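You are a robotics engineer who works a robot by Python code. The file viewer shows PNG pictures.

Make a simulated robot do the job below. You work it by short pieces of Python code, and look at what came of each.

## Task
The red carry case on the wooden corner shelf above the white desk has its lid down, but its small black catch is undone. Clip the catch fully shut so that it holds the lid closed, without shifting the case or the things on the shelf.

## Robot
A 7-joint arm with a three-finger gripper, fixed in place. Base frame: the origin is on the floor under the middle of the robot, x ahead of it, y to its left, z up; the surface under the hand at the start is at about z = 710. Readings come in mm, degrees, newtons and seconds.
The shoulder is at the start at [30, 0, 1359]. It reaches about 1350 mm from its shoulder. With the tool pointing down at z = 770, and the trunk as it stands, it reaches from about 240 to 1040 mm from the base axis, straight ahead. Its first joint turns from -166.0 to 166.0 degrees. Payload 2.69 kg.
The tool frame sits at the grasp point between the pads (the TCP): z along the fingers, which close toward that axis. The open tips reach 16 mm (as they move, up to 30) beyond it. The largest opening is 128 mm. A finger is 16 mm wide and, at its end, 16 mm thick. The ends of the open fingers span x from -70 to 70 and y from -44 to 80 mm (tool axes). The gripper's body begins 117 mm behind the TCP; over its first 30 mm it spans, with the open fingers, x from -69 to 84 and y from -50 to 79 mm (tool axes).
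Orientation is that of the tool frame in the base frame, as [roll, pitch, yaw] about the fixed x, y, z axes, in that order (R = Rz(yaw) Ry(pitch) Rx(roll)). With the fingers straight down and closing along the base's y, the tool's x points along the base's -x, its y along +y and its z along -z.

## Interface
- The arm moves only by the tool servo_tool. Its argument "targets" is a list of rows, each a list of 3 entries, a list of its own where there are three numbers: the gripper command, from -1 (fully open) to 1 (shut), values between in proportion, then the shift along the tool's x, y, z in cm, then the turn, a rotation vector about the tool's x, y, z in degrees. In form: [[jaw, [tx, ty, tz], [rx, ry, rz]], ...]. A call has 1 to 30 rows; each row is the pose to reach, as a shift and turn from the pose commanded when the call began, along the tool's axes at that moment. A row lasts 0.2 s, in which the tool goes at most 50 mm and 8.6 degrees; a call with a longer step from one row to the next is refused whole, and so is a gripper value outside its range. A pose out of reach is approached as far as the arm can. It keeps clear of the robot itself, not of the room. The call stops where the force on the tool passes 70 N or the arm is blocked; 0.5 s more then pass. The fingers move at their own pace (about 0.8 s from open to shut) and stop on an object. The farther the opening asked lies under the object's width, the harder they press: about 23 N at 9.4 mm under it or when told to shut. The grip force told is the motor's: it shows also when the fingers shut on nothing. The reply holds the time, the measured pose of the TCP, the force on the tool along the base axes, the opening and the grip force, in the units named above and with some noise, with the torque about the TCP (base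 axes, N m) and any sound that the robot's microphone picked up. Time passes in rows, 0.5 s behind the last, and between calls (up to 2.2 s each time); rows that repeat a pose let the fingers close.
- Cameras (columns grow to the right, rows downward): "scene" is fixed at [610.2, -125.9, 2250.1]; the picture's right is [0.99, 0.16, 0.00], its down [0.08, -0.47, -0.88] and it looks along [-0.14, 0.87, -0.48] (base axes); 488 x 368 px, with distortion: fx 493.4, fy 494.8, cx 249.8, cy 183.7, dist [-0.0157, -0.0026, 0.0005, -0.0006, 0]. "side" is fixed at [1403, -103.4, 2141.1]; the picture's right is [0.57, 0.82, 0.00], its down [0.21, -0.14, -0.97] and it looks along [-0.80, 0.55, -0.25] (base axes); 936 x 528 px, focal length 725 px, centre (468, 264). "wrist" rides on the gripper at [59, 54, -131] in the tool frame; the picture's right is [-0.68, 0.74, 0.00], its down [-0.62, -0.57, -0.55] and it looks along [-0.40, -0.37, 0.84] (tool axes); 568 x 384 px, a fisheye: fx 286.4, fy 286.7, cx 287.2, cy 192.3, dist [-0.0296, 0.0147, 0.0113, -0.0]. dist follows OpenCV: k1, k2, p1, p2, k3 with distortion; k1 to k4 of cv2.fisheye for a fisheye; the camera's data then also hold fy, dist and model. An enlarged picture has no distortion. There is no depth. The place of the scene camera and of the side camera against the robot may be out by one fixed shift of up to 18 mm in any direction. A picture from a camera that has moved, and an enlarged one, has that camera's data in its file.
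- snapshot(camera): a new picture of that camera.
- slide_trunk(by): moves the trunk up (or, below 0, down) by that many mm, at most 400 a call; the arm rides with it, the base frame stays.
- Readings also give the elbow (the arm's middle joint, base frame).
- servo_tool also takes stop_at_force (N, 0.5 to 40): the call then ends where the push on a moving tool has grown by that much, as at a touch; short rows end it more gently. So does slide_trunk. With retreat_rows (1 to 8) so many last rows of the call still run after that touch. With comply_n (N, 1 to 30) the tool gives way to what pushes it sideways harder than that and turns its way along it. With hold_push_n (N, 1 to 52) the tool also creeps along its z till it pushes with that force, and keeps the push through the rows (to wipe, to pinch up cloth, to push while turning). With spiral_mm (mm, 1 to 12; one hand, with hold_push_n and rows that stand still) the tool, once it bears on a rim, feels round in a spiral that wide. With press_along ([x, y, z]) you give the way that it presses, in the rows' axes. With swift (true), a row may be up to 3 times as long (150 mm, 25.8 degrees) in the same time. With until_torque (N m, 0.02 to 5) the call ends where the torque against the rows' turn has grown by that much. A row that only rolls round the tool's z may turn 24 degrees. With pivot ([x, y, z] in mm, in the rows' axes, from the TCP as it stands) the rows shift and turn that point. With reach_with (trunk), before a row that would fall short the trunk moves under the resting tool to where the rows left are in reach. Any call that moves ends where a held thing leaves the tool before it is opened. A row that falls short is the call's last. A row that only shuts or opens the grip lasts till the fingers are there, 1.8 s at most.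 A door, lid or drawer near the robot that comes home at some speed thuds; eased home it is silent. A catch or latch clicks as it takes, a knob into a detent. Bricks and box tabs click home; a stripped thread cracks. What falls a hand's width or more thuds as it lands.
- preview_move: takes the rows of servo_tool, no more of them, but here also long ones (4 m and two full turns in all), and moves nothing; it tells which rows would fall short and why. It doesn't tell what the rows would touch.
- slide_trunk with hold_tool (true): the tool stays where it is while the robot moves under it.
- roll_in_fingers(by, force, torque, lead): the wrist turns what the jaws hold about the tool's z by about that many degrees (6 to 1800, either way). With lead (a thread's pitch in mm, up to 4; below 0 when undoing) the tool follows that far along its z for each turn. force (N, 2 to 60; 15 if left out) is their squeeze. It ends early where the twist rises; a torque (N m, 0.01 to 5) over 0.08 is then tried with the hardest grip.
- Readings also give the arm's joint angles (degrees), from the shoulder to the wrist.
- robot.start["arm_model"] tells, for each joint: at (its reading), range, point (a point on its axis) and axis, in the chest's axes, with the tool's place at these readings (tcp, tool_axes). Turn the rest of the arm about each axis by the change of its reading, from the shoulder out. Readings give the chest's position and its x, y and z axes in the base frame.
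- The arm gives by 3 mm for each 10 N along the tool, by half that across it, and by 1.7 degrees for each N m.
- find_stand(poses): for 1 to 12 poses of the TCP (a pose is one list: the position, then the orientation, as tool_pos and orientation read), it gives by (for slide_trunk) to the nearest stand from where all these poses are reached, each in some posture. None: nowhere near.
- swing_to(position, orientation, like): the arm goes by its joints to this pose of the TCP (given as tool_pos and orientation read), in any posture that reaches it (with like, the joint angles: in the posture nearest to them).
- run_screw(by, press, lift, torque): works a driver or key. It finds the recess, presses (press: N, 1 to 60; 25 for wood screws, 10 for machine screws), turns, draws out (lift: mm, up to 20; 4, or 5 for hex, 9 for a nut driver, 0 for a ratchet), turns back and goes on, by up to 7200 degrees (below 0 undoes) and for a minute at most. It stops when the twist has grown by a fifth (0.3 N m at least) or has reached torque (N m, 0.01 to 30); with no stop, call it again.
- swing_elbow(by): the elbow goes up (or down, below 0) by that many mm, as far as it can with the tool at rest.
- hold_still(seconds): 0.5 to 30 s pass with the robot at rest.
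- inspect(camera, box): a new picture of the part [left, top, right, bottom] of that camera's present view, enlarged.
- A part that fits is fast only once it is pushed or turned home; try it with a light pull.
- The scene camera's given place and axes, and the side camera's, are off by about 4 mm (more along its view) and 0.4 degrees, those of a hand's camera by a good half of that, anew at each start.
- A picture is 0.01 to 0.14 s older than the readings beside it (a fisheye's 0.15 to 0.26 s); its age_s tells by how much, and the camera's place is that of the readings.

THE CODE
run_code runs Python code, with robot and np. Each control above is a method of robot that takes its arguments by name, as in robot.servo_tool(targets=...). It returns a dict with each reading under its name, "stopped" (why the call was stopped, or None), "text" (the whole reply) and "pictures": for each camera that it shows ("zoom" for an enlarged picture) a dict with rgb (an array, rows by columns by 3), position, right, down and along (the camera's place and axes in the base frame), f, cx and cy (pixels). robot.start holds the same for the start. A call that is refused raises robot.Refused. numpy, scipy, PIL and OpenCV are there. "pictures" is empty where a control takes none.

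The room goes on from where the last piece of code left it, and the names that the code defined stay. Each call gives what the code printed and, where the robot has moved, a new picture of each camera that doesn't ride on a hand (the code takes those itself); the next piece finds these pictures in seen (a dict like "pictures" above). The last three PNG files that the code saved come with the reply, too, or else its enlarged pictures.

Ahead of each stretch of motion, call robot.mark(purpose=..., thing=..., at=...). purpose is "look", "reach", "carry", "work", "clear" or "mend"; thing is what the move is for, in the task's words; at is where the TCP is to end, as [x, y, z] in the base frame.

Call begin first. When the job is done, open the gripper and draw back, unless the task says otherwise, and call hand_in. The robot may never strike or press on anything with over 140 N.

Request:
begin()

```text
The code runs in /workdir/runs/start0.
t: 0.0
tool_pos: [409.2, 259.0, 1890.9]
orientation: [180.0, 0.2, 180.0]
wrist_force: [0.1, 0.0, 0.0]
torque: [0.02, 0.01, 0.0]
finger_gap: 127.9
gripper_force: 0.1
joint angles: [-34.5, 2.3, -10.3, 72.8, 0.0, 115.2, 34.5]
elbow: [46.2, 9.9, 1913.3]
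trunk travel left (down, up): [-306.0, 44.0]
chest position: [-0.4, 0.7, 1360.8]
chest axes: [[1.0, -0.0002, 0.0], [0.0002, 1.0, -0.0001], [0.0, 0.0001, 1.0]]
at 0 s; pictures: scene, side
```

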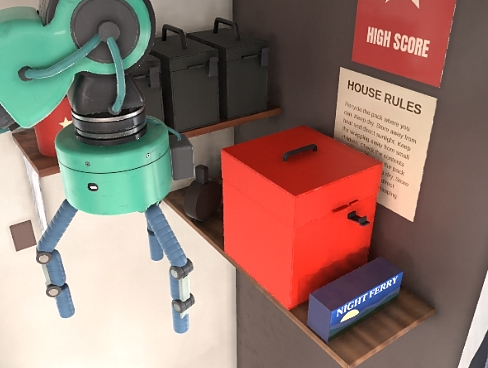

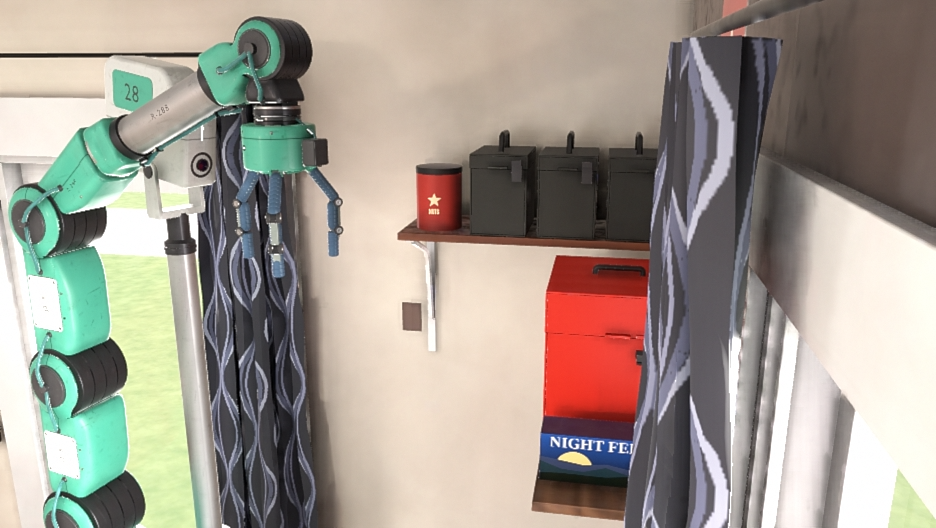

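```python
from PIL import Image
import json
print({k:(v if k!='pictures' else list(v.keys())) for k,v in robot.start.items()})
def save(p,name):
    Image.fromarray(np.asarray(p['rgb']).astype(np.uint8)).save(name)
r=robot.inspect(camera='scene',box=[315,180,395,240]); z1=r['pictures']['zoom']; save(z1,'z1.png')
print({k:v for k,v in z1.items() if k!='rgb'}, z1['rgb'].shape)
r=robot.inspect(camera='side',box=[570,310,690,390]); z2=r['pictures']['zoom']; save(z2,'z2.png')
print({k:v for k,v in z2.items() if k!='rgb'}, z2['rgb'].shape)
r=robot.snapshot(camera='wrist'); w0=r['pictures']['wrist']; save(w0,'w0.png')
print({k:v for k,v in w0.items() if k!='rgb'})
```

```text
{'stopped': None, 'text': 't: 0.0\ntool_pos: [409.2, 259.0, 1890.9]\norientation: [180.0, 0.2, 180.0]\nwrist_force: [0.1, 0.0, 0.0]\ntorque: [0.02, 0.01, 0.0]\nfinger_gap: 127.9\ngripper_force: 0.1\njoint angles: [-34.5, 2.3, -10.3, 72.8, 0.0, 115.2, 34.5]\nelbow: [46.2, 9.9, 1913.3]\ntrunk travel left (down, up): [-306.0, 44.0]\nchest position: [-0.4, 0.7, 1360.8]\nchest axes: [[1.0, -0.0002, 0.0], [0.0002, 1.0, -0.0001], [0.0, 0.0001, 1.0]]', 't': 0.0, 'tool_pos': [409.2, 259.0, 1890.9], 'orientation': [180.0, 0.2, 180.0], 'wrist_force': [0.1, 0.0, 0.0], 'torque': [0.02, 0.01, 0.0], 'finger_gap': 127.9, 'gripper_force': 0.1, 'joint angles': [-34.5, 2.3, -10.3, 72.8, 0.0, 115.2, 34.5], 'elbow': [46.2, 9.9, 1913.3], 'trunk travel left (down, up)': [-306.0, 44.0], 'chest position': [-0.4, 0.7, 1360.8], 'chest axes': [[1.0, -0.0002, 0.0], [0.0002, 1.0, -0.0001], [0.0, 0.0001, 1.0]], 'pictures': ['scene', 'wrist', 'side'], 'arm_model': {'at': [-34.48, 2.25, -10.33, 72.82, 0.0, 115.16, 34.49], 'range': [[-164.0, 164.0], [-84.0, 118.0], [-26.0, 95.0], [2.0, 147.0], [-164.0, 164.0], [-115.0, 115.0], [-172.0, 172.0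]], 'point': [[30.0, -0.1, -177.7], [29.9, -0.1, 0.3], [38.9, 6.0, 275.7], [43.7, 9.3, 554.9], [149.2, 81.8, 665.0], [407.1, 258.9, 812.7], [407.2, 259.0, 742.7]], 'axis': [[0.0, 0.0001, -1.0], [-0.5661, 0.8243, 0.0], [-0.5661, 0.8243, 0.0], [-0.5661, 0.8243, 0.0], [0.7455, 0.512, 0.4268], [-0.5661, 0.8243, 0.0], [0.0014, 0.0009, -1.0]], 'slides': [False, False, False, False, False, False, False], 'tcp': [407.5, 259.2, 532.7], 'tool_axes': [[-1.0, 0.0003, -0.0014], [0.0003, 1.0, 0.0009], [0.0014, 0.0009, -1.0]]}}
{'position': array([ 610.2, -125.9, 2250.1]), 'right': array([0.9867, 0.1626, 0.    ]), 'down': array([ 0.0782, -0.4745, -0.8768]), 'along': array([-0.1426,  0.8651, -0.4809]), 'f': 3000.1, 'cx': -396.9, 'cy': 26.5, 'age_s': 0.089} (372, 488, 3)
{'position': array([1403. , -103.4, 2141.1]), 'right': array([0.5668, 0.8239, 0.    ]), 'down': array([ 0.2089, -0.1437, -0.9673]), 'along': array([-0.7969,  0.5483, -0.2535]), 'f': 4787.2, 'cx': -601.2, 'cy': -303.6, 'age_s': 0.095} (528, 936, 3)
{'position': array([ 349.9,  312.6, 2022.8]), 'right': array([0.676 , 0.7369, 0.0018]), 'down': array([ 0.6157, -0.5663,  0.5479]), 'along': array([ 0.4049, -0.3693, -0.8366]), 'f': 286.4, 'cx': 287.2, 'cy': 192.3, 'fy': 286.7, 'dist': array([-0.0296,  0.0147,  0.0113, -0.    ]), 'model': 'fisheye', 'age_s': 0.225}
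at 0 s; pictures: z1.png, z2.png, w0.png
```

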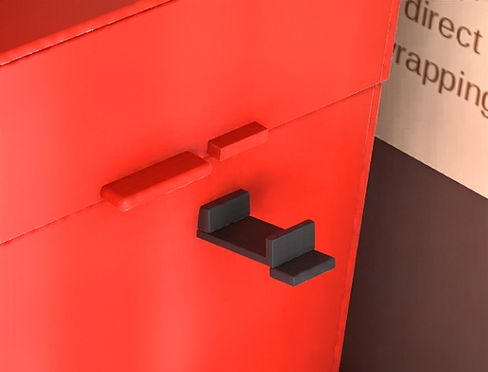

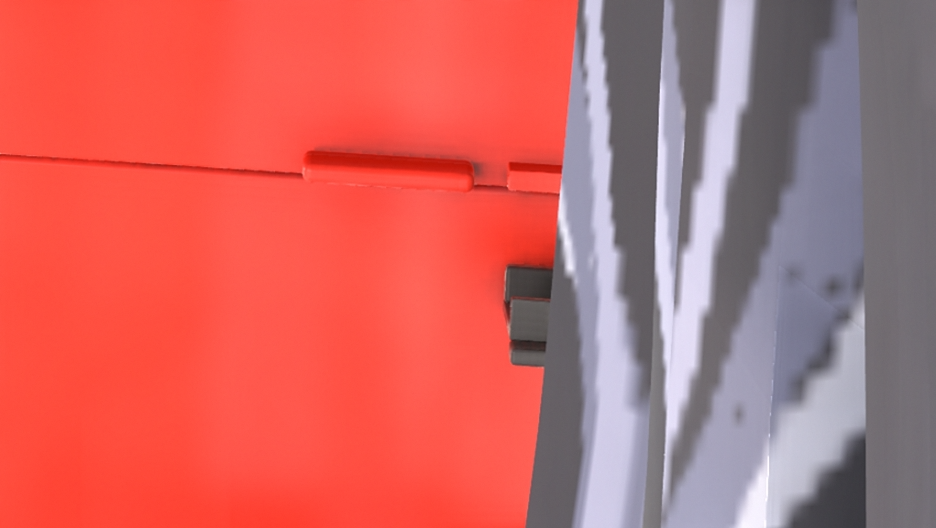

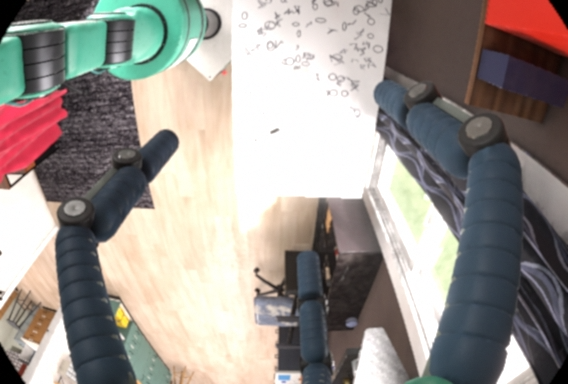

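```python
def up(p,name,s=2):
    im=Image.fromarray(np.asarray(p['rgb']).astype(np.uint8)); im=im.resize((im.width*s,im.height*s),Image.LANCZOS); im.save(name)
r=robot.inspect(camera='scene',box=[200,110,460,368]); z3=r['pictures']['zoom']; up(z3,'z3.png')
r=robot.inspect(camera='side',box=[480,240,760,528]); z4=r['pictures']['zoom']; save(z4,'z4.png')
up(z1,'z1u.png')
for z in (z3,z4): print({k:v for k,v in z.items() if k!='rgb'}, z['rgb'].shape)
```

```text
{'position': array([ 610.2, -125.9, 2250.1]), 'right': array([0.9867, 0.1626, 0.    ]), 'down': array([ 0.0782, -0.4745, -0.8768]), 'along': array([-0.1426,  0.8651, -0.4809]), 'f': 710.9, 'cx': 127.5, 'cy': 106.2, 'age_s': 0.089} (372, 488, 3)
{'position': array([1403. , -103.4, 2141.1]), 'right': array([0.5668, 0.8239, 0.    ]), 'down': array([ 0.2089, -0.1437, -0.9673]), 'along': array([-0.7969,  0.5483, -0.2535]), 'f': 1329.8, 'cx': 189.3, 'cy': 44.0, 'age_s': 0.095} (528, 936, 3)
at 0 s; pictures: z3.png, z4.png, z1u.png
```

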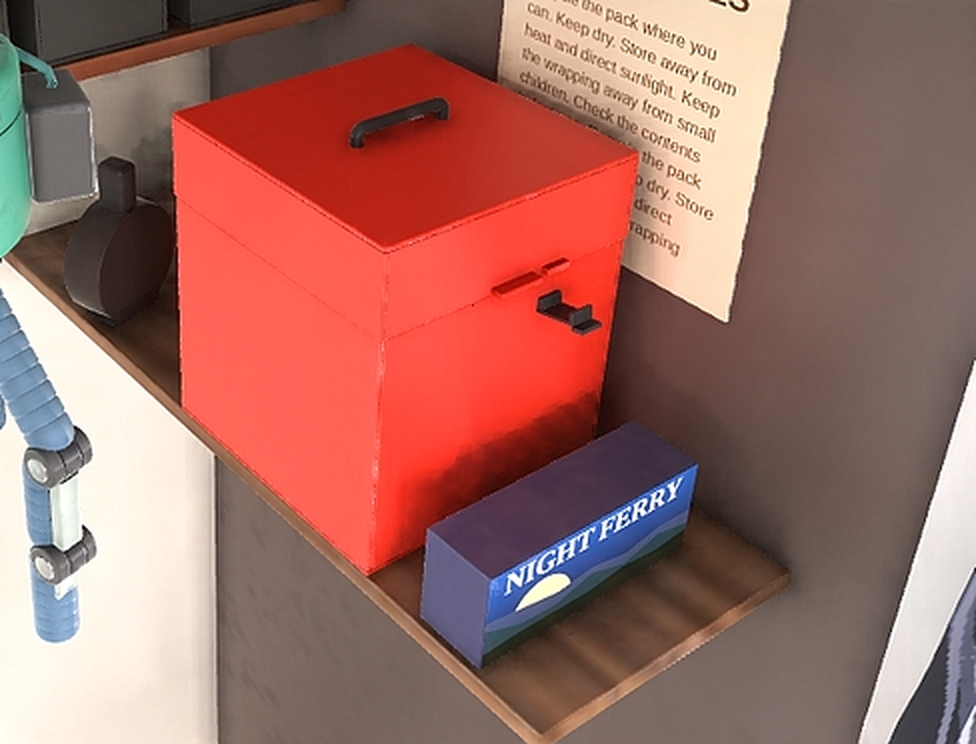

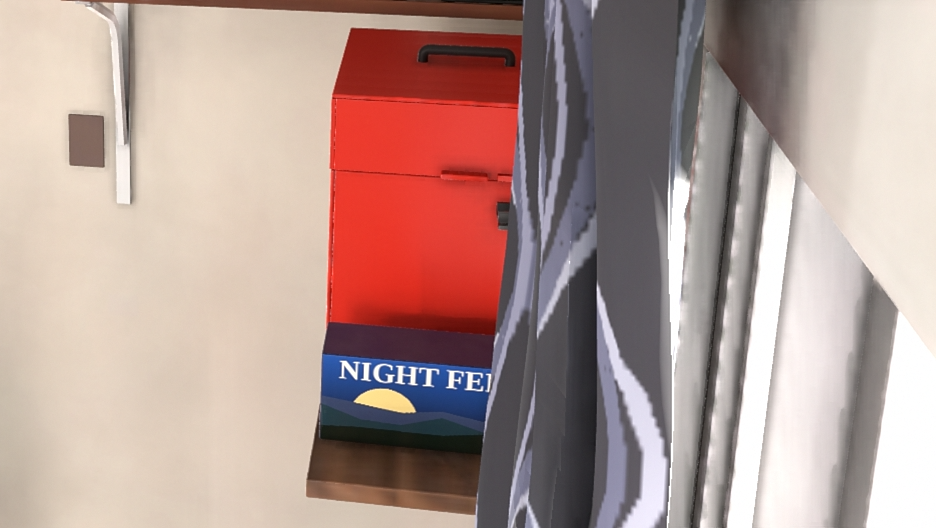

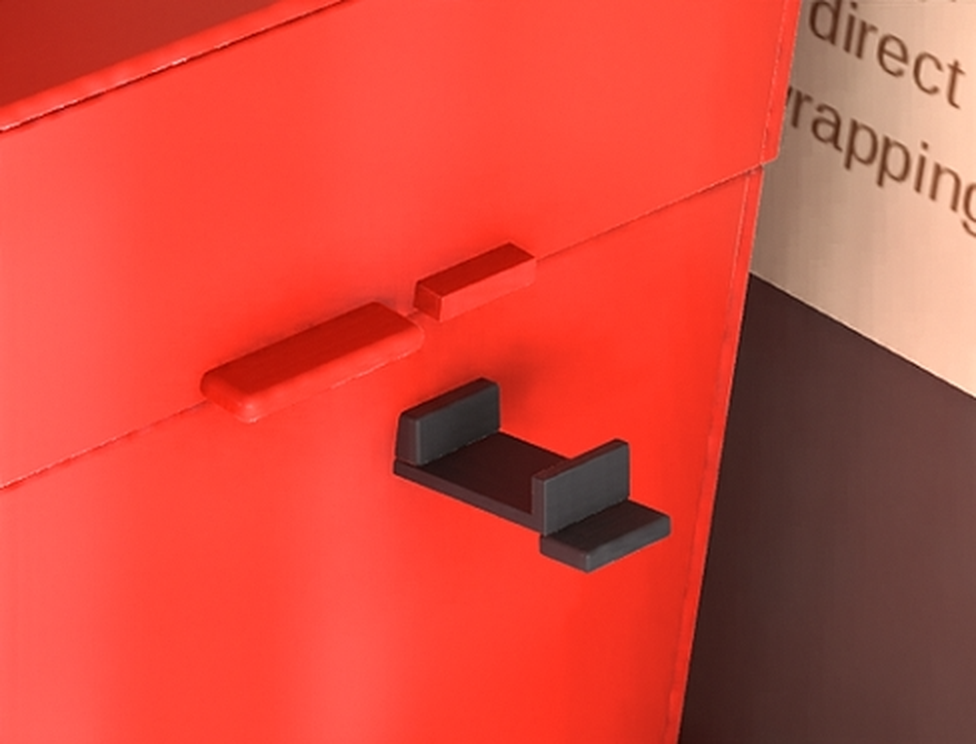

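```python
import cv2
np.set_printoptions(precision=1,suppress=True)
def ray(p,u,v):
    f=p['f']; fy=p.get('fy',f)
    if p.get('dist') is not None:
        K=np.array([[f,0,p['cx']],[0,fy,p['cy']],[0,0,1.]])
        pt=np.array([[[u,v]]],float)
        if p.get('model')=='fisheye': x,y=cv2.fisheye.undistortPoints(pt,K,np.array(p['dist'],float))[0,0]
        else: x,y=cv2.undistortPoints(pt,K,np.array(p['dist'],float))[0,0]
    else: x,y=(u-p['cx'])/f,(v-p['cy'])/fy
    d=np.array(p['along'])+x*np.array(p['right'])+y*np.array(p['down'])
    return np.array(p['position'],float),d/np.linalg.norm(d)
def tri(*rs):
    A=np.zeros((3,3));b=np.zeros(3)
    for o,d in rs:
        M=np.eye(3)-np.outer(d,d);A+=M;b+=M@o
    X=np.linalg.solve(A,b)
    return X,[round(float(np.linalg.norm(np.cross(X-o,d))),1) for o,d in rs]
def h(u,v): return ((u+.5)/2-.5,(v+.5)/2-.5)
P={}
for n,a,b in [('top_fl',(386,249),(333,96)),('top_bl',(175,113),(351,29)),('seam_fl',(383,340),(331,170)),('box_tfl',(491,580),(323,354)),('box_tbl',(427,529),(328,323)),('box_bfl',(482,668),(320,438)),('shelf_fl',(541,738),(307,481)),('handle_l',(357,146),(424,63))]:
    P[n],e=tri(ray(z3,*h(*a)),ray(z4,*b)); print(n,P[n],e)
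for n,a,b in [('keeper_tfl',(440,296),(510,163)),('keeper_bfl',(440,321),(509,190)),('base_tfl',(415,419),(507,268)),('hook_tfl',(546,482),(512,301)),('tab_tfl',(587,553),(512,350)),('tab_bfl',(587,572),(512,364)),('lip_fl',(247,408),(305,170)),('lip_fr',(423,338),(472,180))]:
    P[n],e=tri(ray(z1,*h(*a)),ray(z2,*b)); print(n,P[n],e)
def onz(r,z):
    o,d=r; return o+d*(z-o[2])/d[2]
zt=P['top_fl'][2]
for a in [(386,249),(638,153),(411,44),(175,113)]: print(onz(ray(z3,*h(*a)),zt))
zt=P['box_tfl'][2]
for a in [(491,580),(698,463),(631,421),(427,529)]: print(onz(ray(z3,*h(*a)),zt))
zt=P['shelf_fl'][2]
for a in [(541,738),(790,571),(695,507),(370,575),(183,408)]: print(onz(ray(z3,*h(*a)),zt))
```

```text
top_fl [ 566.3  625.6 1809.6] [4.3, 4.3]
top_bl [ 398.4  793.3 1811.5] [4.7, 4.7]
seam_fl [ 567.3  625.4 1742.5] [4.8, 4.8]
box_tfl [ 646.3  553.9 1619.6] [4.2, 4.2]
box_tbl [ 604.1  595.2 1618.8] [4.5, 4.5]
box_bfl [ 646.5  553.7 1542.8] [4.9, 4.9]
shelf_fl [ 684.4  508.1 1538. ] [4.0, 4.0]
handle_l [ 534.5  764.6 1810. ] [4.2, 4.2]
keeper_tfl [ 671.1  721.8 1748.9] [3.0, 3.0]
keeper_bfl [ 671.5  722.1 1743. ] [3.9, 3.9]
base_tfl [ 669.6  725.4 1722. ] [4.0, 4.0]
hook_tfl [ 689.8  705.1 1724.8] [4.0, 4.0]
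tab_tfl [ 696.8  698.1 1716.5] [4.0, 4.0]
tab_bfl [ 697.2  697.9 1713.1] [3.9, 3.9]
lip_fl [ 640.9  685.1 1746.4] [3.8, 3.8]
lip_fr [ 668.5  712.1 1746.1] [3.3, 3.3]
[ 566.4  634.1 1809.6]
[ 728.8  795.8 1809.6]
[ 558.8  972.4 1809.6]
[ 395.9  808.4 1809.6]
[ 646.8  560.1 1619.6]
[ 787.1  700.3 1619.6]
[ 744.2  742.  1619.6]
[ 604.4  601.1 1619.6]
[ 684.9  513.4 1538. ]
[ 861.9  692.7 1538. ]
[ 802.2  752.8 1538. ]
[ 566.5  639.9 1538. ]
[ 394.4  811.8 1538. ]
at 0 s; pictures: none, as the robot has not moved
```

```python
U=np.array([1,1,0])/2**.5; N=np.array([1,-1,0])/2**.5; Z=np.array([0,0,1.])
def c(X): return np.array([X@U,X@N,X[2]])
def b(s,w,z): return s*U+w*N+z*Z
def onp(r,n,dd):
    o,d=r; return o+d*(dd-o@n)/(d@n)
for k,v in P.items(): print(k,c(v))
print()
s0=988
for n,a in [('base_top_back',(400,413)),('base_top_front',(415,420)),('base_bot_front',(414,465)),('plate_back_top',(396,459)),('plate_back_bot',(395,473)),('plate_front_bot',(540,533)),('hook_top_back',(532,475)),('hook_top_front',(546,482)),('hook_bot_front',(545,535)),('hook_bot_back',(531,514)),('tab_back_top',(541,537)),('tab_back_bot',(541,553)),('tab_front_top',(587,554)),('tab_front_bot',(586,572)),('keeper_top_back',(417,284)),('keeper_top_front',(441,296)),('keeper_bot_front',(440,321)),('keeper_bot_back',(415,308))]:
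    print(n,c(onp(ray(z1,*h(*a)),U,s0)))
X=onp(ray(z1,*h(587,554)),U,s0)
print('tab right',c(onp(ray(z1,*h(670,516)),Z,X[2])))
X=onp(ray(z1,*h(546,482)),U,s0)
print('hook right',c(onp(ray(z1,*h(629,444)),Z,X[2])))
r=robot.inspect(camera='scene',box=[20,200,220,350]); z5=r['pictures']['zoom']; up(z5,'z5.png')
r=robot.inspect(camera='side',box=[200,180,380,290]); z6=r['pictures']['zoom']; save(z6,'z6.png')
r=robot.inspect(camera='scene',box=[380,230,488,368]); z7=r['pictures']['zoom']; up(z7,'z7.png')
```

```text
top_fl [ 842.8  -41.9 1809.6]
top_bl [ 842.7 -279.2 1811.5]
seam_fl [ 843.4  -41.1 1742.5]
box_tfl [ 848.7   65.3 1619.6]
box_tbl [ 848.1    6.3 1618.8]
box_bfl [ 848.7   65.6 1542.8]
shelf_fl [ 843.2  124.7 1538. ]
handle_l [ 918.6 -162.7 1810. ]
keeper_tfl [ 984.9  -35.8 1748.9]
keeper_bfl [ 985.4  -35.7 1743. ]
base_tfl [ 986.4  -39.4 1722. ]
hook_tfl [ 986.3  -10.8 1724.8]
tab_tfl [ 986.4   -0.9 1716.5]
tab_bfl [ 986.5   -0.5 1713.1]
lip_fl [ 937.6  -31.2 1746.4]
lip_fr [ 976.2  -30.8 1746.1]

base_top_back [ 988.   -43.9 1724.9]
base_top_front [ 988.   -40.5 1725.3]
base_bot_front [ 988.   -39.6 1717. ]
plate_back_top [ 988.   -43.6 1716.1]
plate_back_bot [ 988.   -43.5 1713.5]
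plate_front_bot [ 988.   -11.9 1718.5]
hook_top_back [ 988.  -15. 1728.]
hook_top_front [ 988.   -12.  1728.2]
hook_bot_front [ 988.   -10.9 1718.7]
hook_bot_back [ 988.   -14.2 1720.9]
tab_back_top [ 988.   -11.6 1717.9]
tab_back_bot [ 988.   -11.2 1715. ]
tab_front_top [ 988.    -2.  1719.8]
tab_front_bot [ 988.    -1.7 1716.5]
keeper_top_back [ 988.   -43.3 1749.9]
keeper_top_front [ 988.   -38.1 1750.2]
keeper_bot_front [ 988.   -37.7 1745.6]
keeper_bot_back [ 988.   -43.2 1745.4]
tab right [1007.1   -1.9 1719.8]
hook right [1007.3  -12.1 1728.2]
at 0 s; pictures: z5.png, z6.png, z7.png
```

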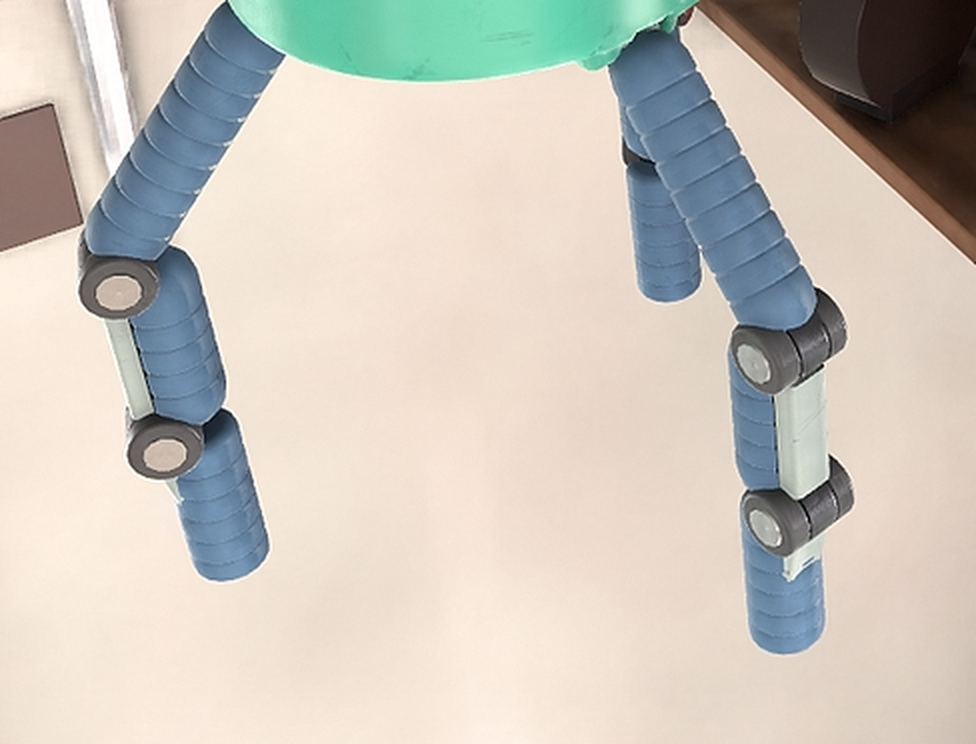

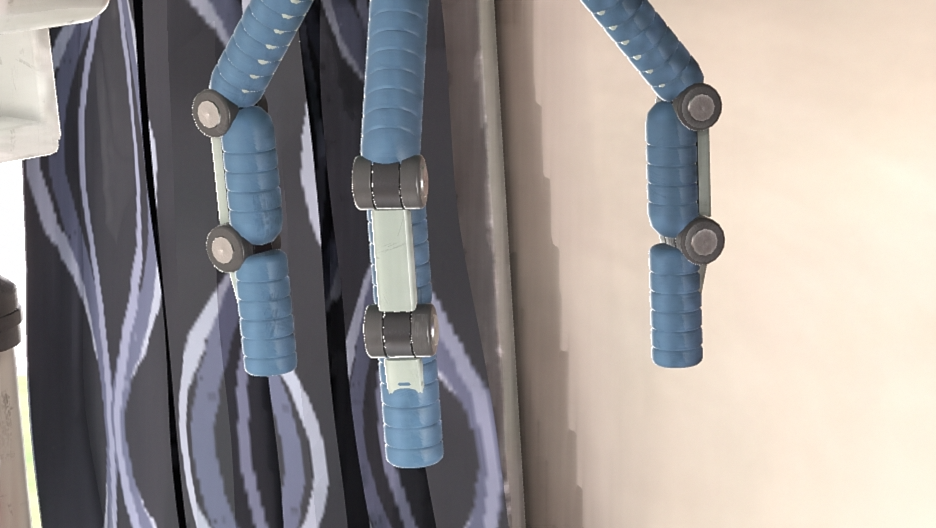

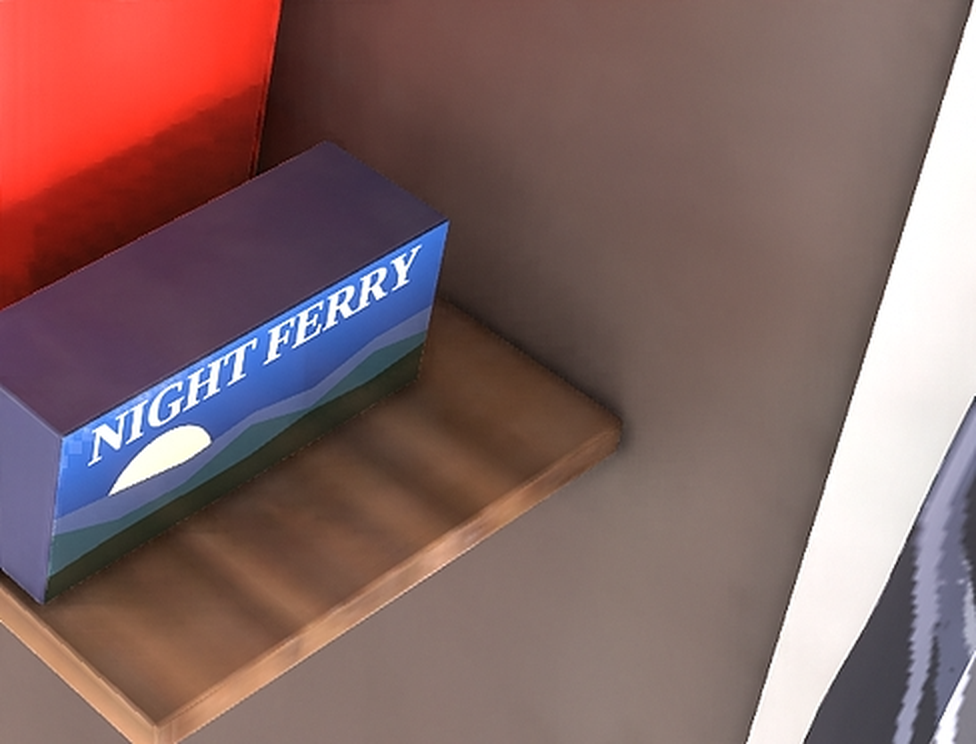

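```python
from scipy.spatial.transform import Rotation as Rot, Slerp
def Rof(o): return Rot.from_euler('xyz',o,degrees=True).as_matrix()
p0=np.array(robot.start['tool_pos']); R0=Rof(robot.start['orientation'])
for t,a,bb in [((62.3,-36,16),(232,562),(271,370)),((-62.3,-36,16),(787,636),(415,461)),((0,72,16),(669,288),(678,362))]:
    X,e=tri(ray(z5,*h(*a)),ray(z6,*bb)); T=p0+R0@np.array(t); print(X,T,'err',X-T,c(X-T),e)
def Rtool(a,bb,roll=0):
    a,bb=np.radians([a,bb])
    z=(-N*np.cos(a)+U*np.sin(a))*np.cos(bb)-Z*np.sin(bb)
    y=Z-z*(Z@z); y/=np.linalg.norm(y)
    return np.c_[np.cross(y,z),y,z]@Rot.from_euler('z',roll,degrees=True).as_matrix()
def row(j,p,R,pc,Rc):
    return [float(j),[float(v) for v in Rc.T@(p-pc)/10],[float(v) for v in Rot.from_matrix(Rc.T@R).as_rotvec(degrees=True)]]
for a,bb,ro in [(0,15,0),(15,15,0),(20,20,0),(30,15,0),(20,20,-30),(20,20,30)]:
    R=Rtool(a,bb,ro); p=b(997,-5,1695)-R[:,2]*70
    print(a,bb,ro,c(p),'wrist',c(p-280*R[:,2]),'turn',np.degrees(Rot.from_matrix(R0.T@R).magnitude()), 'cam',c(p+R@np.array([59,54,-131])))
    print(robot.preview_move(targets=[row(1,p,R,p0,R0)])['text'])
# wrist view of the start: shelf corner, box, curtain
for n,a,z in [('shelf_fl',(467,105),1538),('box_tfl',(503,88),1619),('box_bfl',(478,79),1540)]:
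    print(n,c(onz(ray(w0,*a),z)))
for a in [(976,420),(805,740)]:
    for s in (1090,1050,1000,970): print(a,c(onp(ray(z7,*h(*a)),U,s)))
up(w0,'w0u.png')
```

```text
[ 357.8  223.1 1879.9] [ 347.   223.  1874.7] err [10.8  0.1  5.2] [7.7 7.6 5.2] [3.0, 3.0]
[ 481.7  222.9 1879. ] [ 471.6  223.  1875.1] err [10.1 -0.1  3.9] [7.  7.2 3.9] [2.7, 2.7]
[ 419.5  330.9 1880. ] [ 409.3  331.  1874.9] err [10.2 -0.1  5.1] [7.2 7.3 5.1] [2.9, 2.9]
0 15 0 [ 997.    62.6 1713.1] wrist [ 997.   333.1 1785.6] turn 85.79792921200504 cam [ 938.   175.2 1799.2]
would fall short: row 1 (row 1: the arm is stretched; short by 61.0 mm and 9.0 degrees; no clear posture reaches the last pose from here; it does with the tool turned by [19.0, 11.0, -21.0] degrees about the base axes; with reach_with the robot looks for a place from which the rows are in reach)
15 15 0 [ 979.5   60.3 1713.1] wrist [ 909.5  321.6 1785.6] turn 80.00002171609442 cam [ 893.4  153.8 1799.2]
every row is in reach
20 20 0 [ 974.5   56.8 1718.9] wrist [ 884.5  304.1 1814.7] turn 73.83199609936665 cam [ 883.3  135.  1814.5]
every row is in reach
30 15 0 [ 963.2   53.6 1713.1] wrist [ 828.   287.8 1785.6] turn 76.29444300113195 cam [ 855.8  121.5 1799.2]
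every row is in reach
20 20 -30 [ 974.5   56.8 1718.9] wrist [ 884.5  304.1 1814.7] turn 86.78922120287888 cam [ 861.   140.2 1780. ]
every row is in reach
20 20 30 [ 974.5   56.8 1718.9] wrist [ 884.5  304.1 1814.7] turn 70.2479777653191 cam [ 918.7  139.7 1835.4]
every row is in reach
shelf_fl [ 830.9  121.8 1538. ]
box_tfl [ 842.4   60.9 1619. ]
box_bfl [ 842.2   64.  1540. ]
(976, 420) [1090.   243.5 1636.3]
(976, 420) [1050.   258.3 1669.2]
(976, 420) [1000.   276.9 1710.2]
(976, 420) [ 970.   288.  1734.8]
(805, 740) [1090.   221.8 1464.5]
(805, 740) [1050.   237.7 1506.5]
(805, 740) [1000.   257.7 1559.1]
(805, 740) [ 970.   269.7 1590.6]
at 0 s; pictures: scene, side, w0u.png
```

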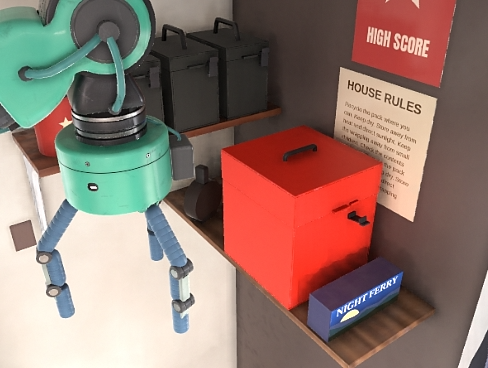

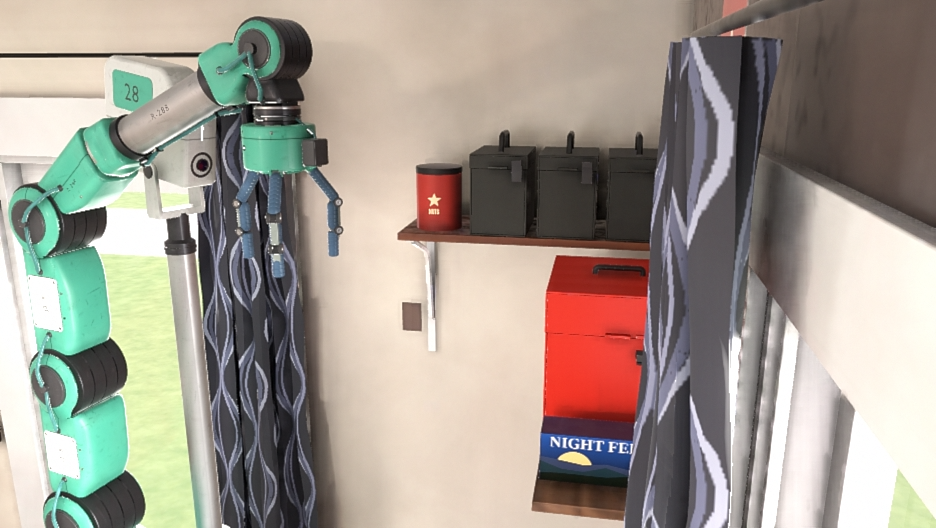

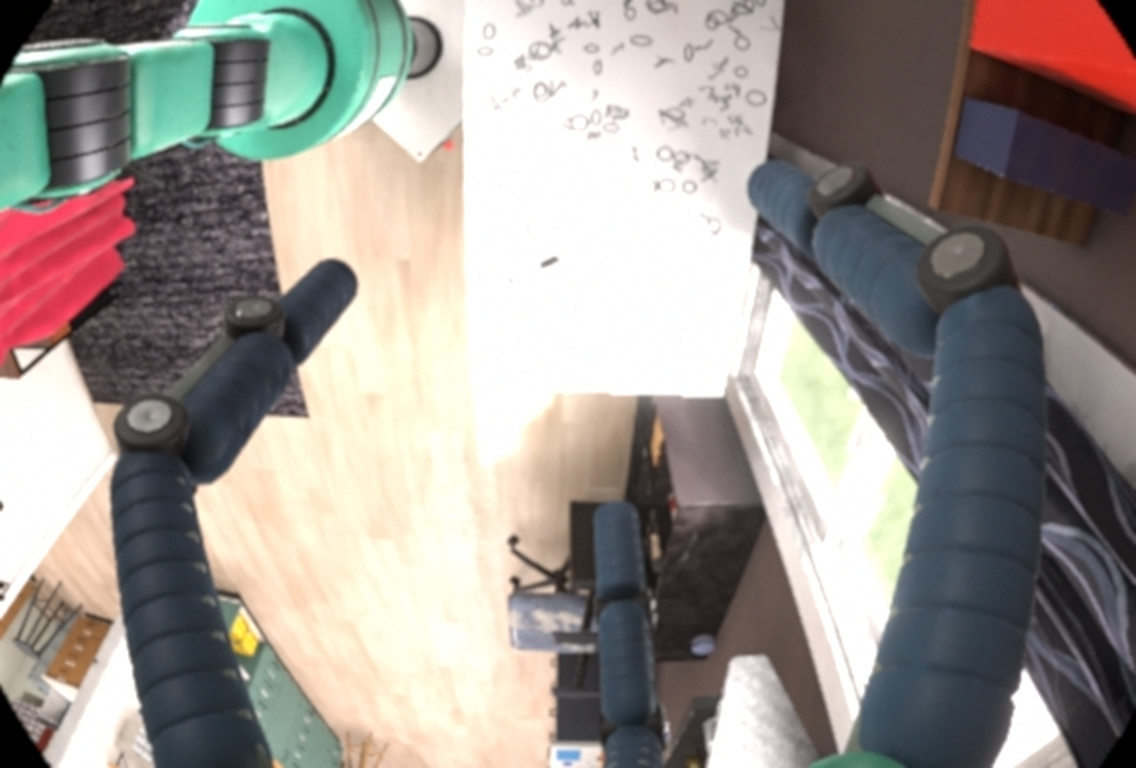

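```python
OFF=np.array([10.4,0,4.7])
RW=Rtool(25,20,-25)
pA=b(989,-10,1688)-RW[:,2]*80
print(pA,c(pA),'wrist',c(pA-280*RW[:,2]),'cam',c(pA+RW@np.array([59,54,-131])))
sl=Slerp([0,1],Rot.from_matrix([R0,RW]))
n=20; rowsA=[]
for i in range(1,n+1):
    t=(1-np.cos(np.pi*i/n))/2
    p=p0+(pA-p0)*t; R=sl(t).as_matrix()
    rowsA.append(row(min(1,-1+2*i/8),p,R,p0,R0))
    if i%2==0: print(i,c(p+30*R[:,2]),c(p+R@np.array([59,54,-131])),c(p-280*R[:,2]))
print(robot.preview_move(targets=rowsA)['text'])
chk=[row(1,pA,RW,p0,R0)]+[row(1,b(*q)-RW[:,2]*30,RW,p0,R0) for q in [(989,-15,1688),(989,-20,1720),(989,-40,1745),(970,60,1745)]]
print(robot.preview_move(targets=chk)['text'])
```

```text
[ 718.   635.8 1715.4] [ 957.2   58.1 1715.4] wrist [ 846.   296.6 1811.1] cam [ 839.5  130.  1782.7]
2 [ 485.1  104.5 1856.6] [ 476.2   27.6 2018.9] [ 477.4  110.2 2166.5]
4 [ 521.4   99.2 1844.4] [ 498.3   33.  2009.9] [ 494.3  124.3 2152.1]
6 [ 577.7   90.8 1825.7] [ 533.3   42.8 1993.2] [ 522.8  147.5 2125.5]
8 [ 648.2   80.1 1803. ] [ 579.1   57.2 1967.4] [ 563.3  178.  2084.6]
10 [ 725.5   68.3 1778.8] [ 632.9   74.8 1932.7] [ 615.4  211.5 2030.7]
12 [ 801.9   56.7 1755.3] [ 690.8   93.1 1891.9] [ 676.2  243.  1968.9]
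14 [ 870.    46.6 1734.8] [ 747.5  109.1 1850.5] [ 739.   268.1 1907.7]
16 [ 923.4   38.9 1718.8] [ 795.6  120.9 1815. ] [ 794.3  284.8 1856.5]
18 [ 957.5   34.2 1708.6] [ 828.1  127.8 1791.1] [ 832.4  293.8 1822.8]
20 [ 969.1   32.6 1705.1] [ 839.5  130.  1782.7] [ 846.   296.6 1811.1]
every row is in reach
every row is in reach
at 0 s; pictures: scene, side
```

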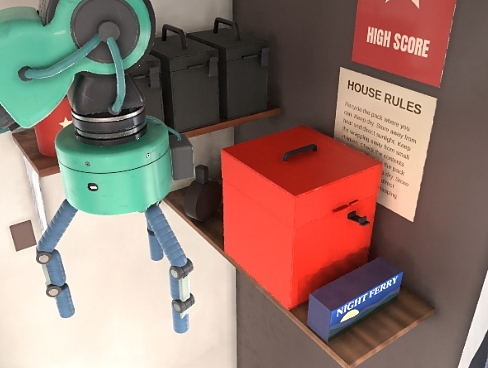

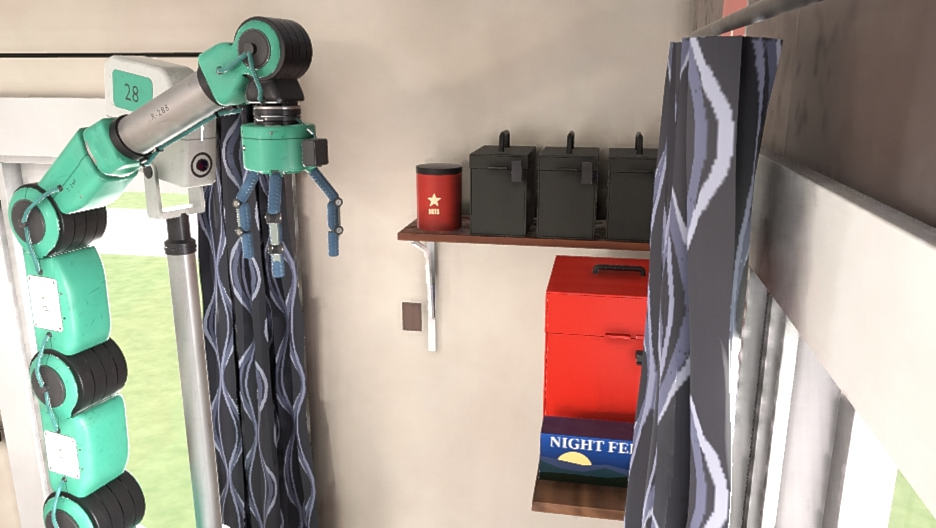

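```python
robot.mark(purpose='reach',thing='small black catch of the red carry case',at=[float(v) for v in pA])
rA=robot.servo_tool(targets=rowsA); print(rA['text'])
print(c(np.array(rA['tool_pos'])), np.degrees(Rot.from_matrix(RW.T@Rof(rA['orientation'])).as_rotvec()))
w1=robot.snapshot(camera='wrist')['pictures']['wrist']; up(w1,'w1.png')
```

```text
t: 4.7
tool_pos: [713.9, 633.7, 1716.0]
orientation: [111.7, 23.6, -151.1]
wrist_force: [-1.0, -0.2, 0.6]
torque: [-0.03, 0.02, -0.02]
finger_gap: 2.5
gripper_force: 22.5
joint angles: [-26.6, 35.2, 0.6, 55.9, 70.1, 83.1, -24.4]
elbow: [346.3, 157.2, 1781.9]
joints allow a turn about the tool's z of: [190.0, -150.0]
trunk travel left (down, up): [-306.0, 44.0]
chest position: [-0.3, 0.6, 1360.8]
chest axes: [[1.0, -0.0002, -0.0001], [0.0002, 1.0, 0.0001], [0.0001, -0.0001, 1.0]]
[ 952.9   56.7 1716. ] [-0.1 -0.2 -0.1]
at 5 s; pictures: scene, side, w1.png
```

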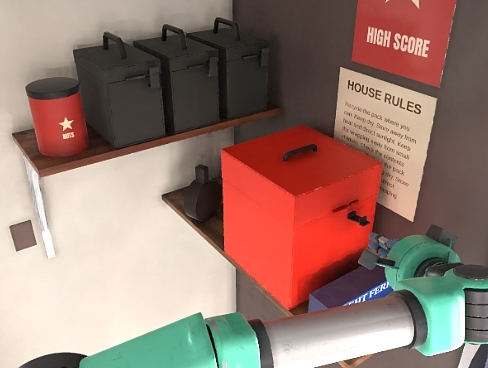

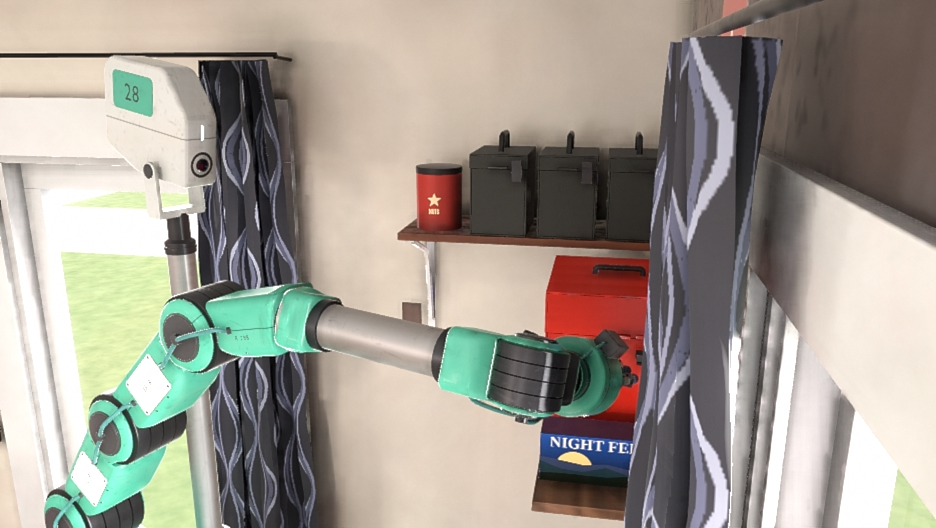

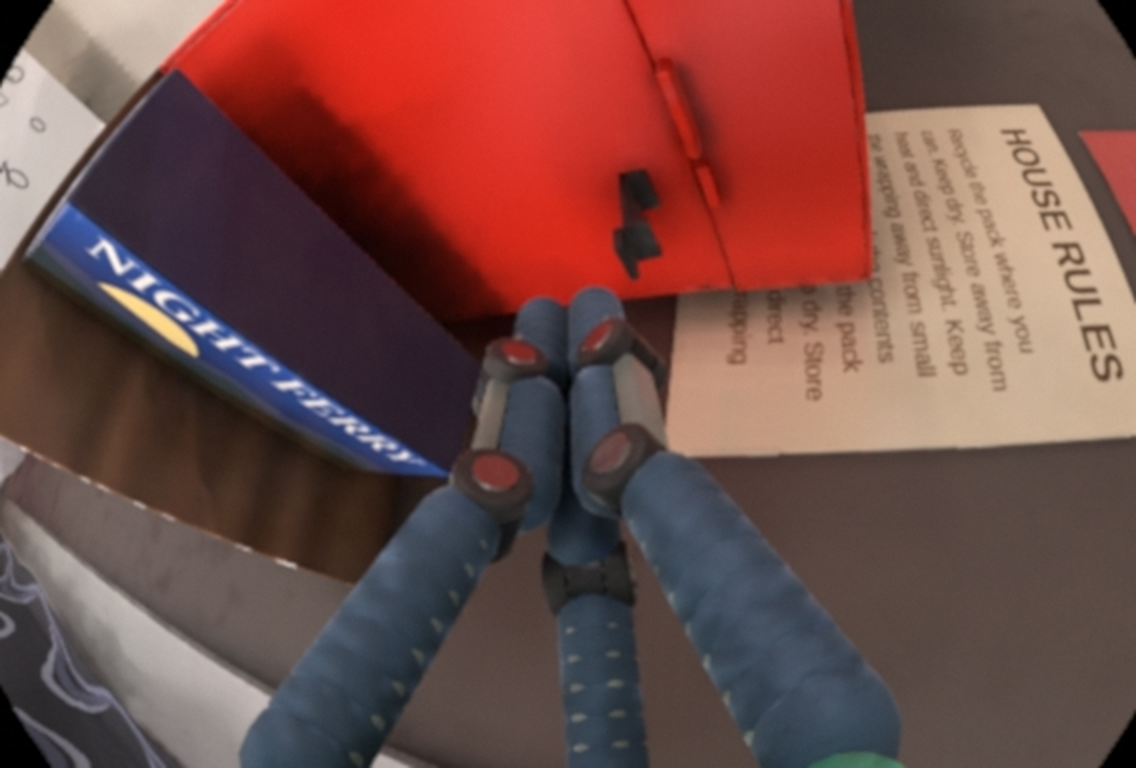

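```python
r=robot.inspect(camera='wrist',box=[240,65,390,175]); print(r['text']); w2=r['pictures']['zoom']
print({k:v for k,v in w2.items() if k!='rgb'}, w2['rgb'].shape)
def upg(p,name,s=2,g=0.6):
    a=(np.asarray(p['rgb'])/255.)**g*255
    im=Image.fromarray(a.astype(np.uint8)); im=im.resize((im.width*s,im.height*s),Image.LANCZOS); im.save(name)
upg(w2,'w2.png')
r=robot.inspect(camera='scene',box=[325,195,415,265]); z8=r['pictures']['zoom']; up(z8,'z8.png'); print(r['text'])
```

```text
3.38 times; it has an f, cx and cy of its own
{'position': array([ 683. ,  500.9, 1783.8]), 'right': array([0.2, 0.4, 0.9]), 'down': array([ 1. , -0.3, -0. ]), 'along': array([ 0.2,  0.9, -0.4]), 'f': 966.9, 'cx': 173.3, 'cy': 556.8, 'age_s': 0.223} (568, 568, 3)
5.32 times; it has an f, cx and cy of its own
at 5 s; pictures: w2.png, z8.png
```

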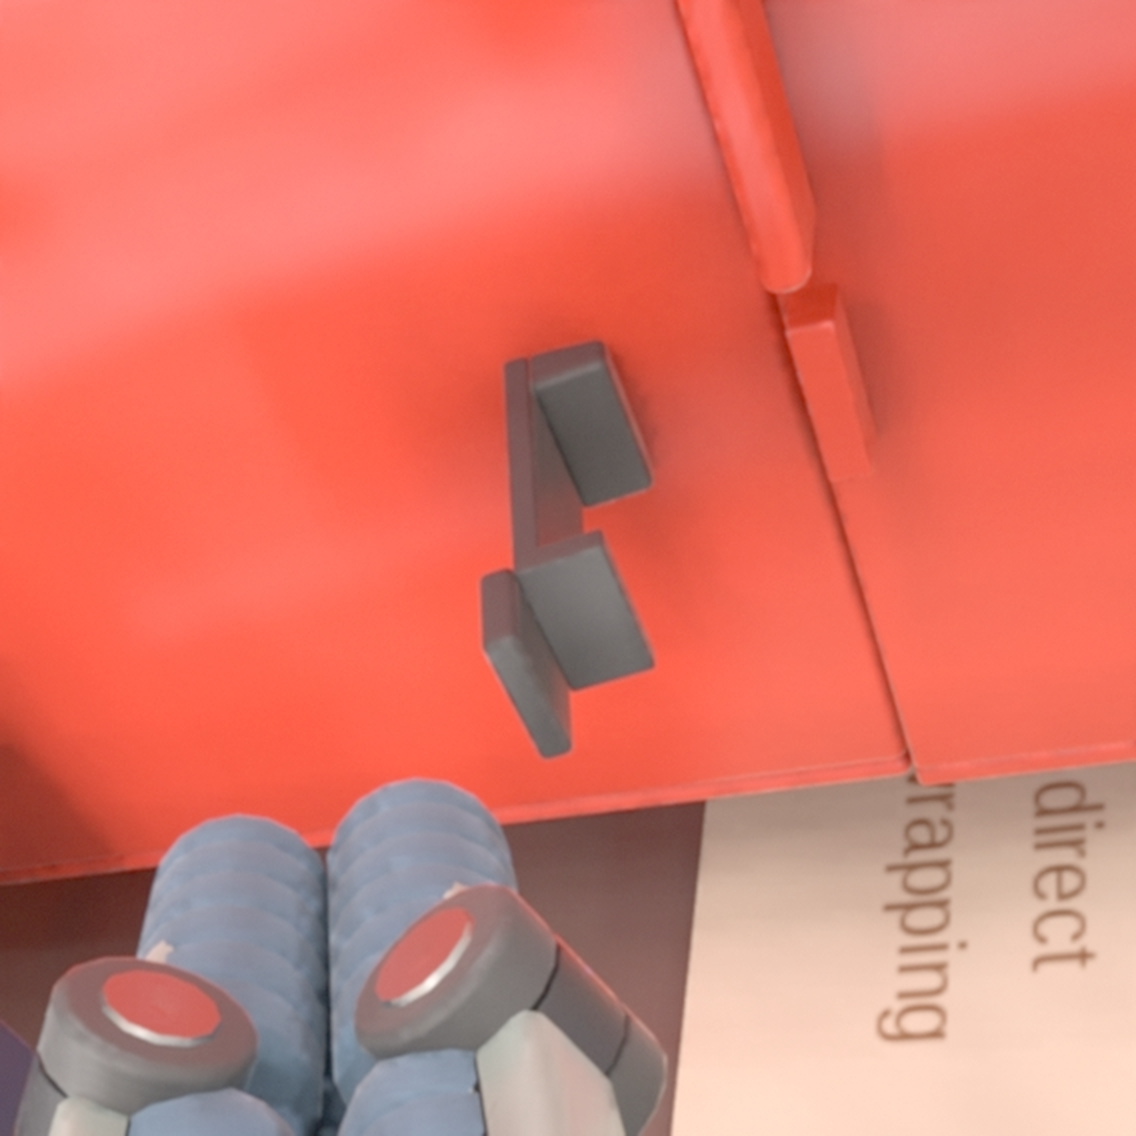

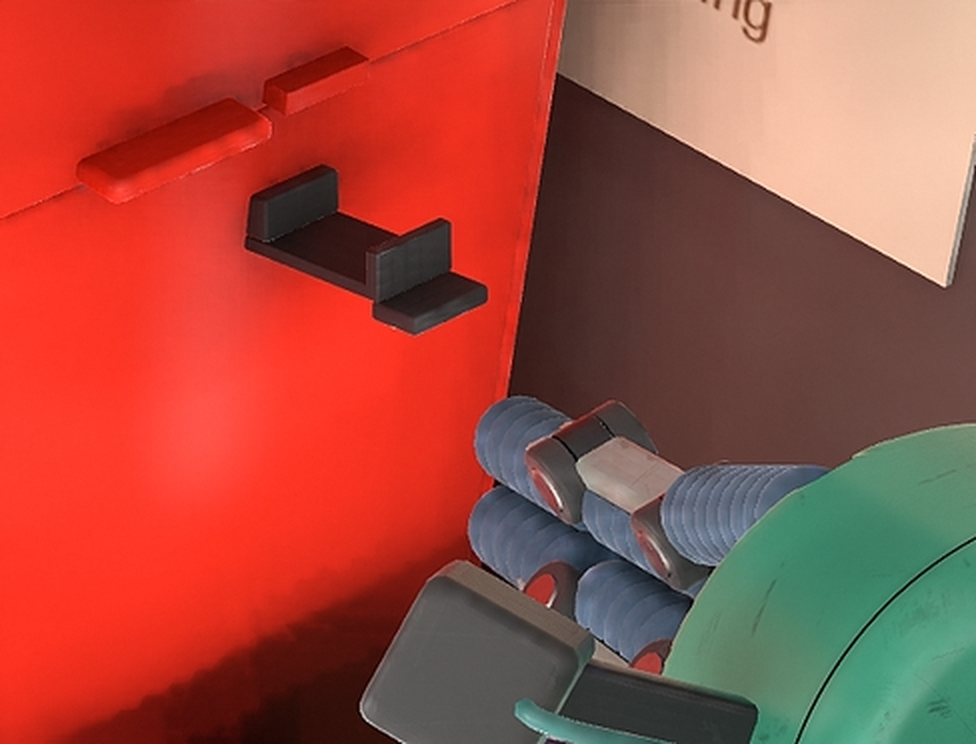

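```python
def sh(r,off=OFF): return r[0]-off,r[1]
def proj(p,X,off=0):
    d=X+off-np.array(p['position']); zz=d@p['along']
    return np.array([p['cx']+p['f']*(d@p['right'])/zz,p['cy']+p['f']*(d@p['down'])/zz])
pm=np.array(rA['tool_pos']); Rm=Rof(rA['orientation'])
camt=R0.T@(w0['position']-p0); print(camt)
print('cam from reading',pm+Rm@camt,'w1',w1['position'],'w2',w2['position'],'cmd',pA+RW@camt)
pts=[('keeper_tfl',(440,296),(510,163),(833,321)),('keeper_bfl',(440,321),(509,190),(786,331)),('keeper_tfr',(536,257),None,(873,472)),('base_tfl',(415,419),(507,268),(606,363)),('base_tfr',(499,385),None,(653,487)),('hook_tfl',(546,482),(512,301),(604,549)),('hook_tfr',(629,444),None,(656,665)),('tab_tfl',(587,553),(512,350),(513,640)),('tab_bfl',(587,572),(512,364),(484,648)),('tab_tfr',(670,516),None,(572,750)),('tab_bfr',(669,534),None,(543,758)),('plate_bbl',(395,473),None,(504,363)),('seam_r',(778,160),None,(920,784))]
for n,a,bb,cc in pts:
    X,e=tri(sh(ray(z1,*h(*a))),ray(w2,*h(*cc)))
    s=f'{n} {c(X)} {e}'
    if bb:
        X,e=tri(sh(ray(z2,*bb)),ray(w2,*h(*cc))); s+=f' | side+wrist {c(X)} {e}'
        X,e=tri(sh(ray(z1,*h(*a))),sh(ray(z2,*bb)),ray(w2,*h(*cc))); s+=f' | all {c(X)} {e}'
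    print(s)
from PIL import ImageDraw
def overlay(p,name,pt,Rt,L,off=0,rr=9.4):
    a=(np.asarray(p['rgb'])/255.)**.7*255
    im=Image.fromarray(a.astype(np.uint8)); im=im.resize((im.width*2,im.height*2),Image.LANCZOS); d=ImageDraw.Draw(im)
    for Lk,col in zip(L,['yellow','lime','cyan']):
      for ang in (90,-30):
        cx,cy=rr*np.cos(np.radians(ang)),rr*np.sin(np.radians(ang))
        q=[tuple(proj(p,pt+Rt@np.array([cx+8*np.cos(t),cy+8*np.sin(t),Lk]),off)*2+.5) for t in np.linspace(0,2*np.pi,40)]
        d.line(q,fill=col)
    im.save(name)
overlay(w2,'o1.png',pm,Rm,[16,22,28]); overlay(z8,'o2.png',pm,Rm,[16,22,28],OFF)
```

```text
[  58.8   53.6 -132.1]
cam from reading [ 681.9  498.4 1782.8] w1 [ 683.   500.9 1783.8] w2 [ 683.   500.9 1783.8] cmd [ 686.3  500.7 1782.8]
keeper_tfl [ 983.6  -48.3 1742.9] [0.2, 0.2] | side+wrist [ 975.9  -38.6 1744. ] [1.1, 1.1] | all [ 977.7  -42.5 1744.4] [3.0, 3.1, 0.7]
keeper_bfl [ 984.   -48.4 1737.9] [0.5, 0.5] | side+wrist [ 975.9  -38.4 1738.4] [2.0, 2.0] | all [ 978.   -42.4 1738.9] [3.7, 4.2, 0.6]
keeper_tfr [1005.6  -48.  1742.9] [0.0, 0.0]
base_tfl [ 986.5  -53.3 1715.7] [0.3, 0.3] | side+wrist [ 977.   -41.3 1717.8] [2.2, 2.2] | all [ 979.   -45.8 1718. ] [3.8, 4.4, 1.0]
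base_tfr [1006.   -52.8 1715.6] [0.1, 0.1]
hook_tfl [ 987.   -24.6 1718.4] [0.0, 0.0] | side+wrist [ 977.   -13.6 1720.5] [2.4, 2.4] | all [ 978.8  -17.1 1721. ] [3.7, 4.4, 1.0]
hook_tfr [1006.3  -24.3 1718.6] [0.2, 0.2]
tab_tfl [ 990.7  -17.3 1707.2] [0.2, 0.2] | side+wrist [ 977.3   -3.7 1712. ] [2.1, 2.1] | all [ 979.    -7.1 1712.5] [3.9, 4.2, 0.9]
tab_bfl [ 990.8  -16.8 1703.7] [0.2, 0.2] | side+wrist [ 977.5   -3.5 1708.7] [2.1, 2.1] | all [ 979.2   -6.8 1709.1] [3.8, 4.1, 0.9]
tab_tfr [1008.5  -15.5 1708.5] [0.5, 0.5]
tab_bfr [1009.5  -15.9 1704.3] [0.6, 0.6]
plate_bbl [ 986.8  -57.1 1702.7] [0.8, 0.8]
seam_r [1071.9  -53.3 1736.6] [0.4, 0.4]
at 5 s; pictures: o1.png, o2.png
```

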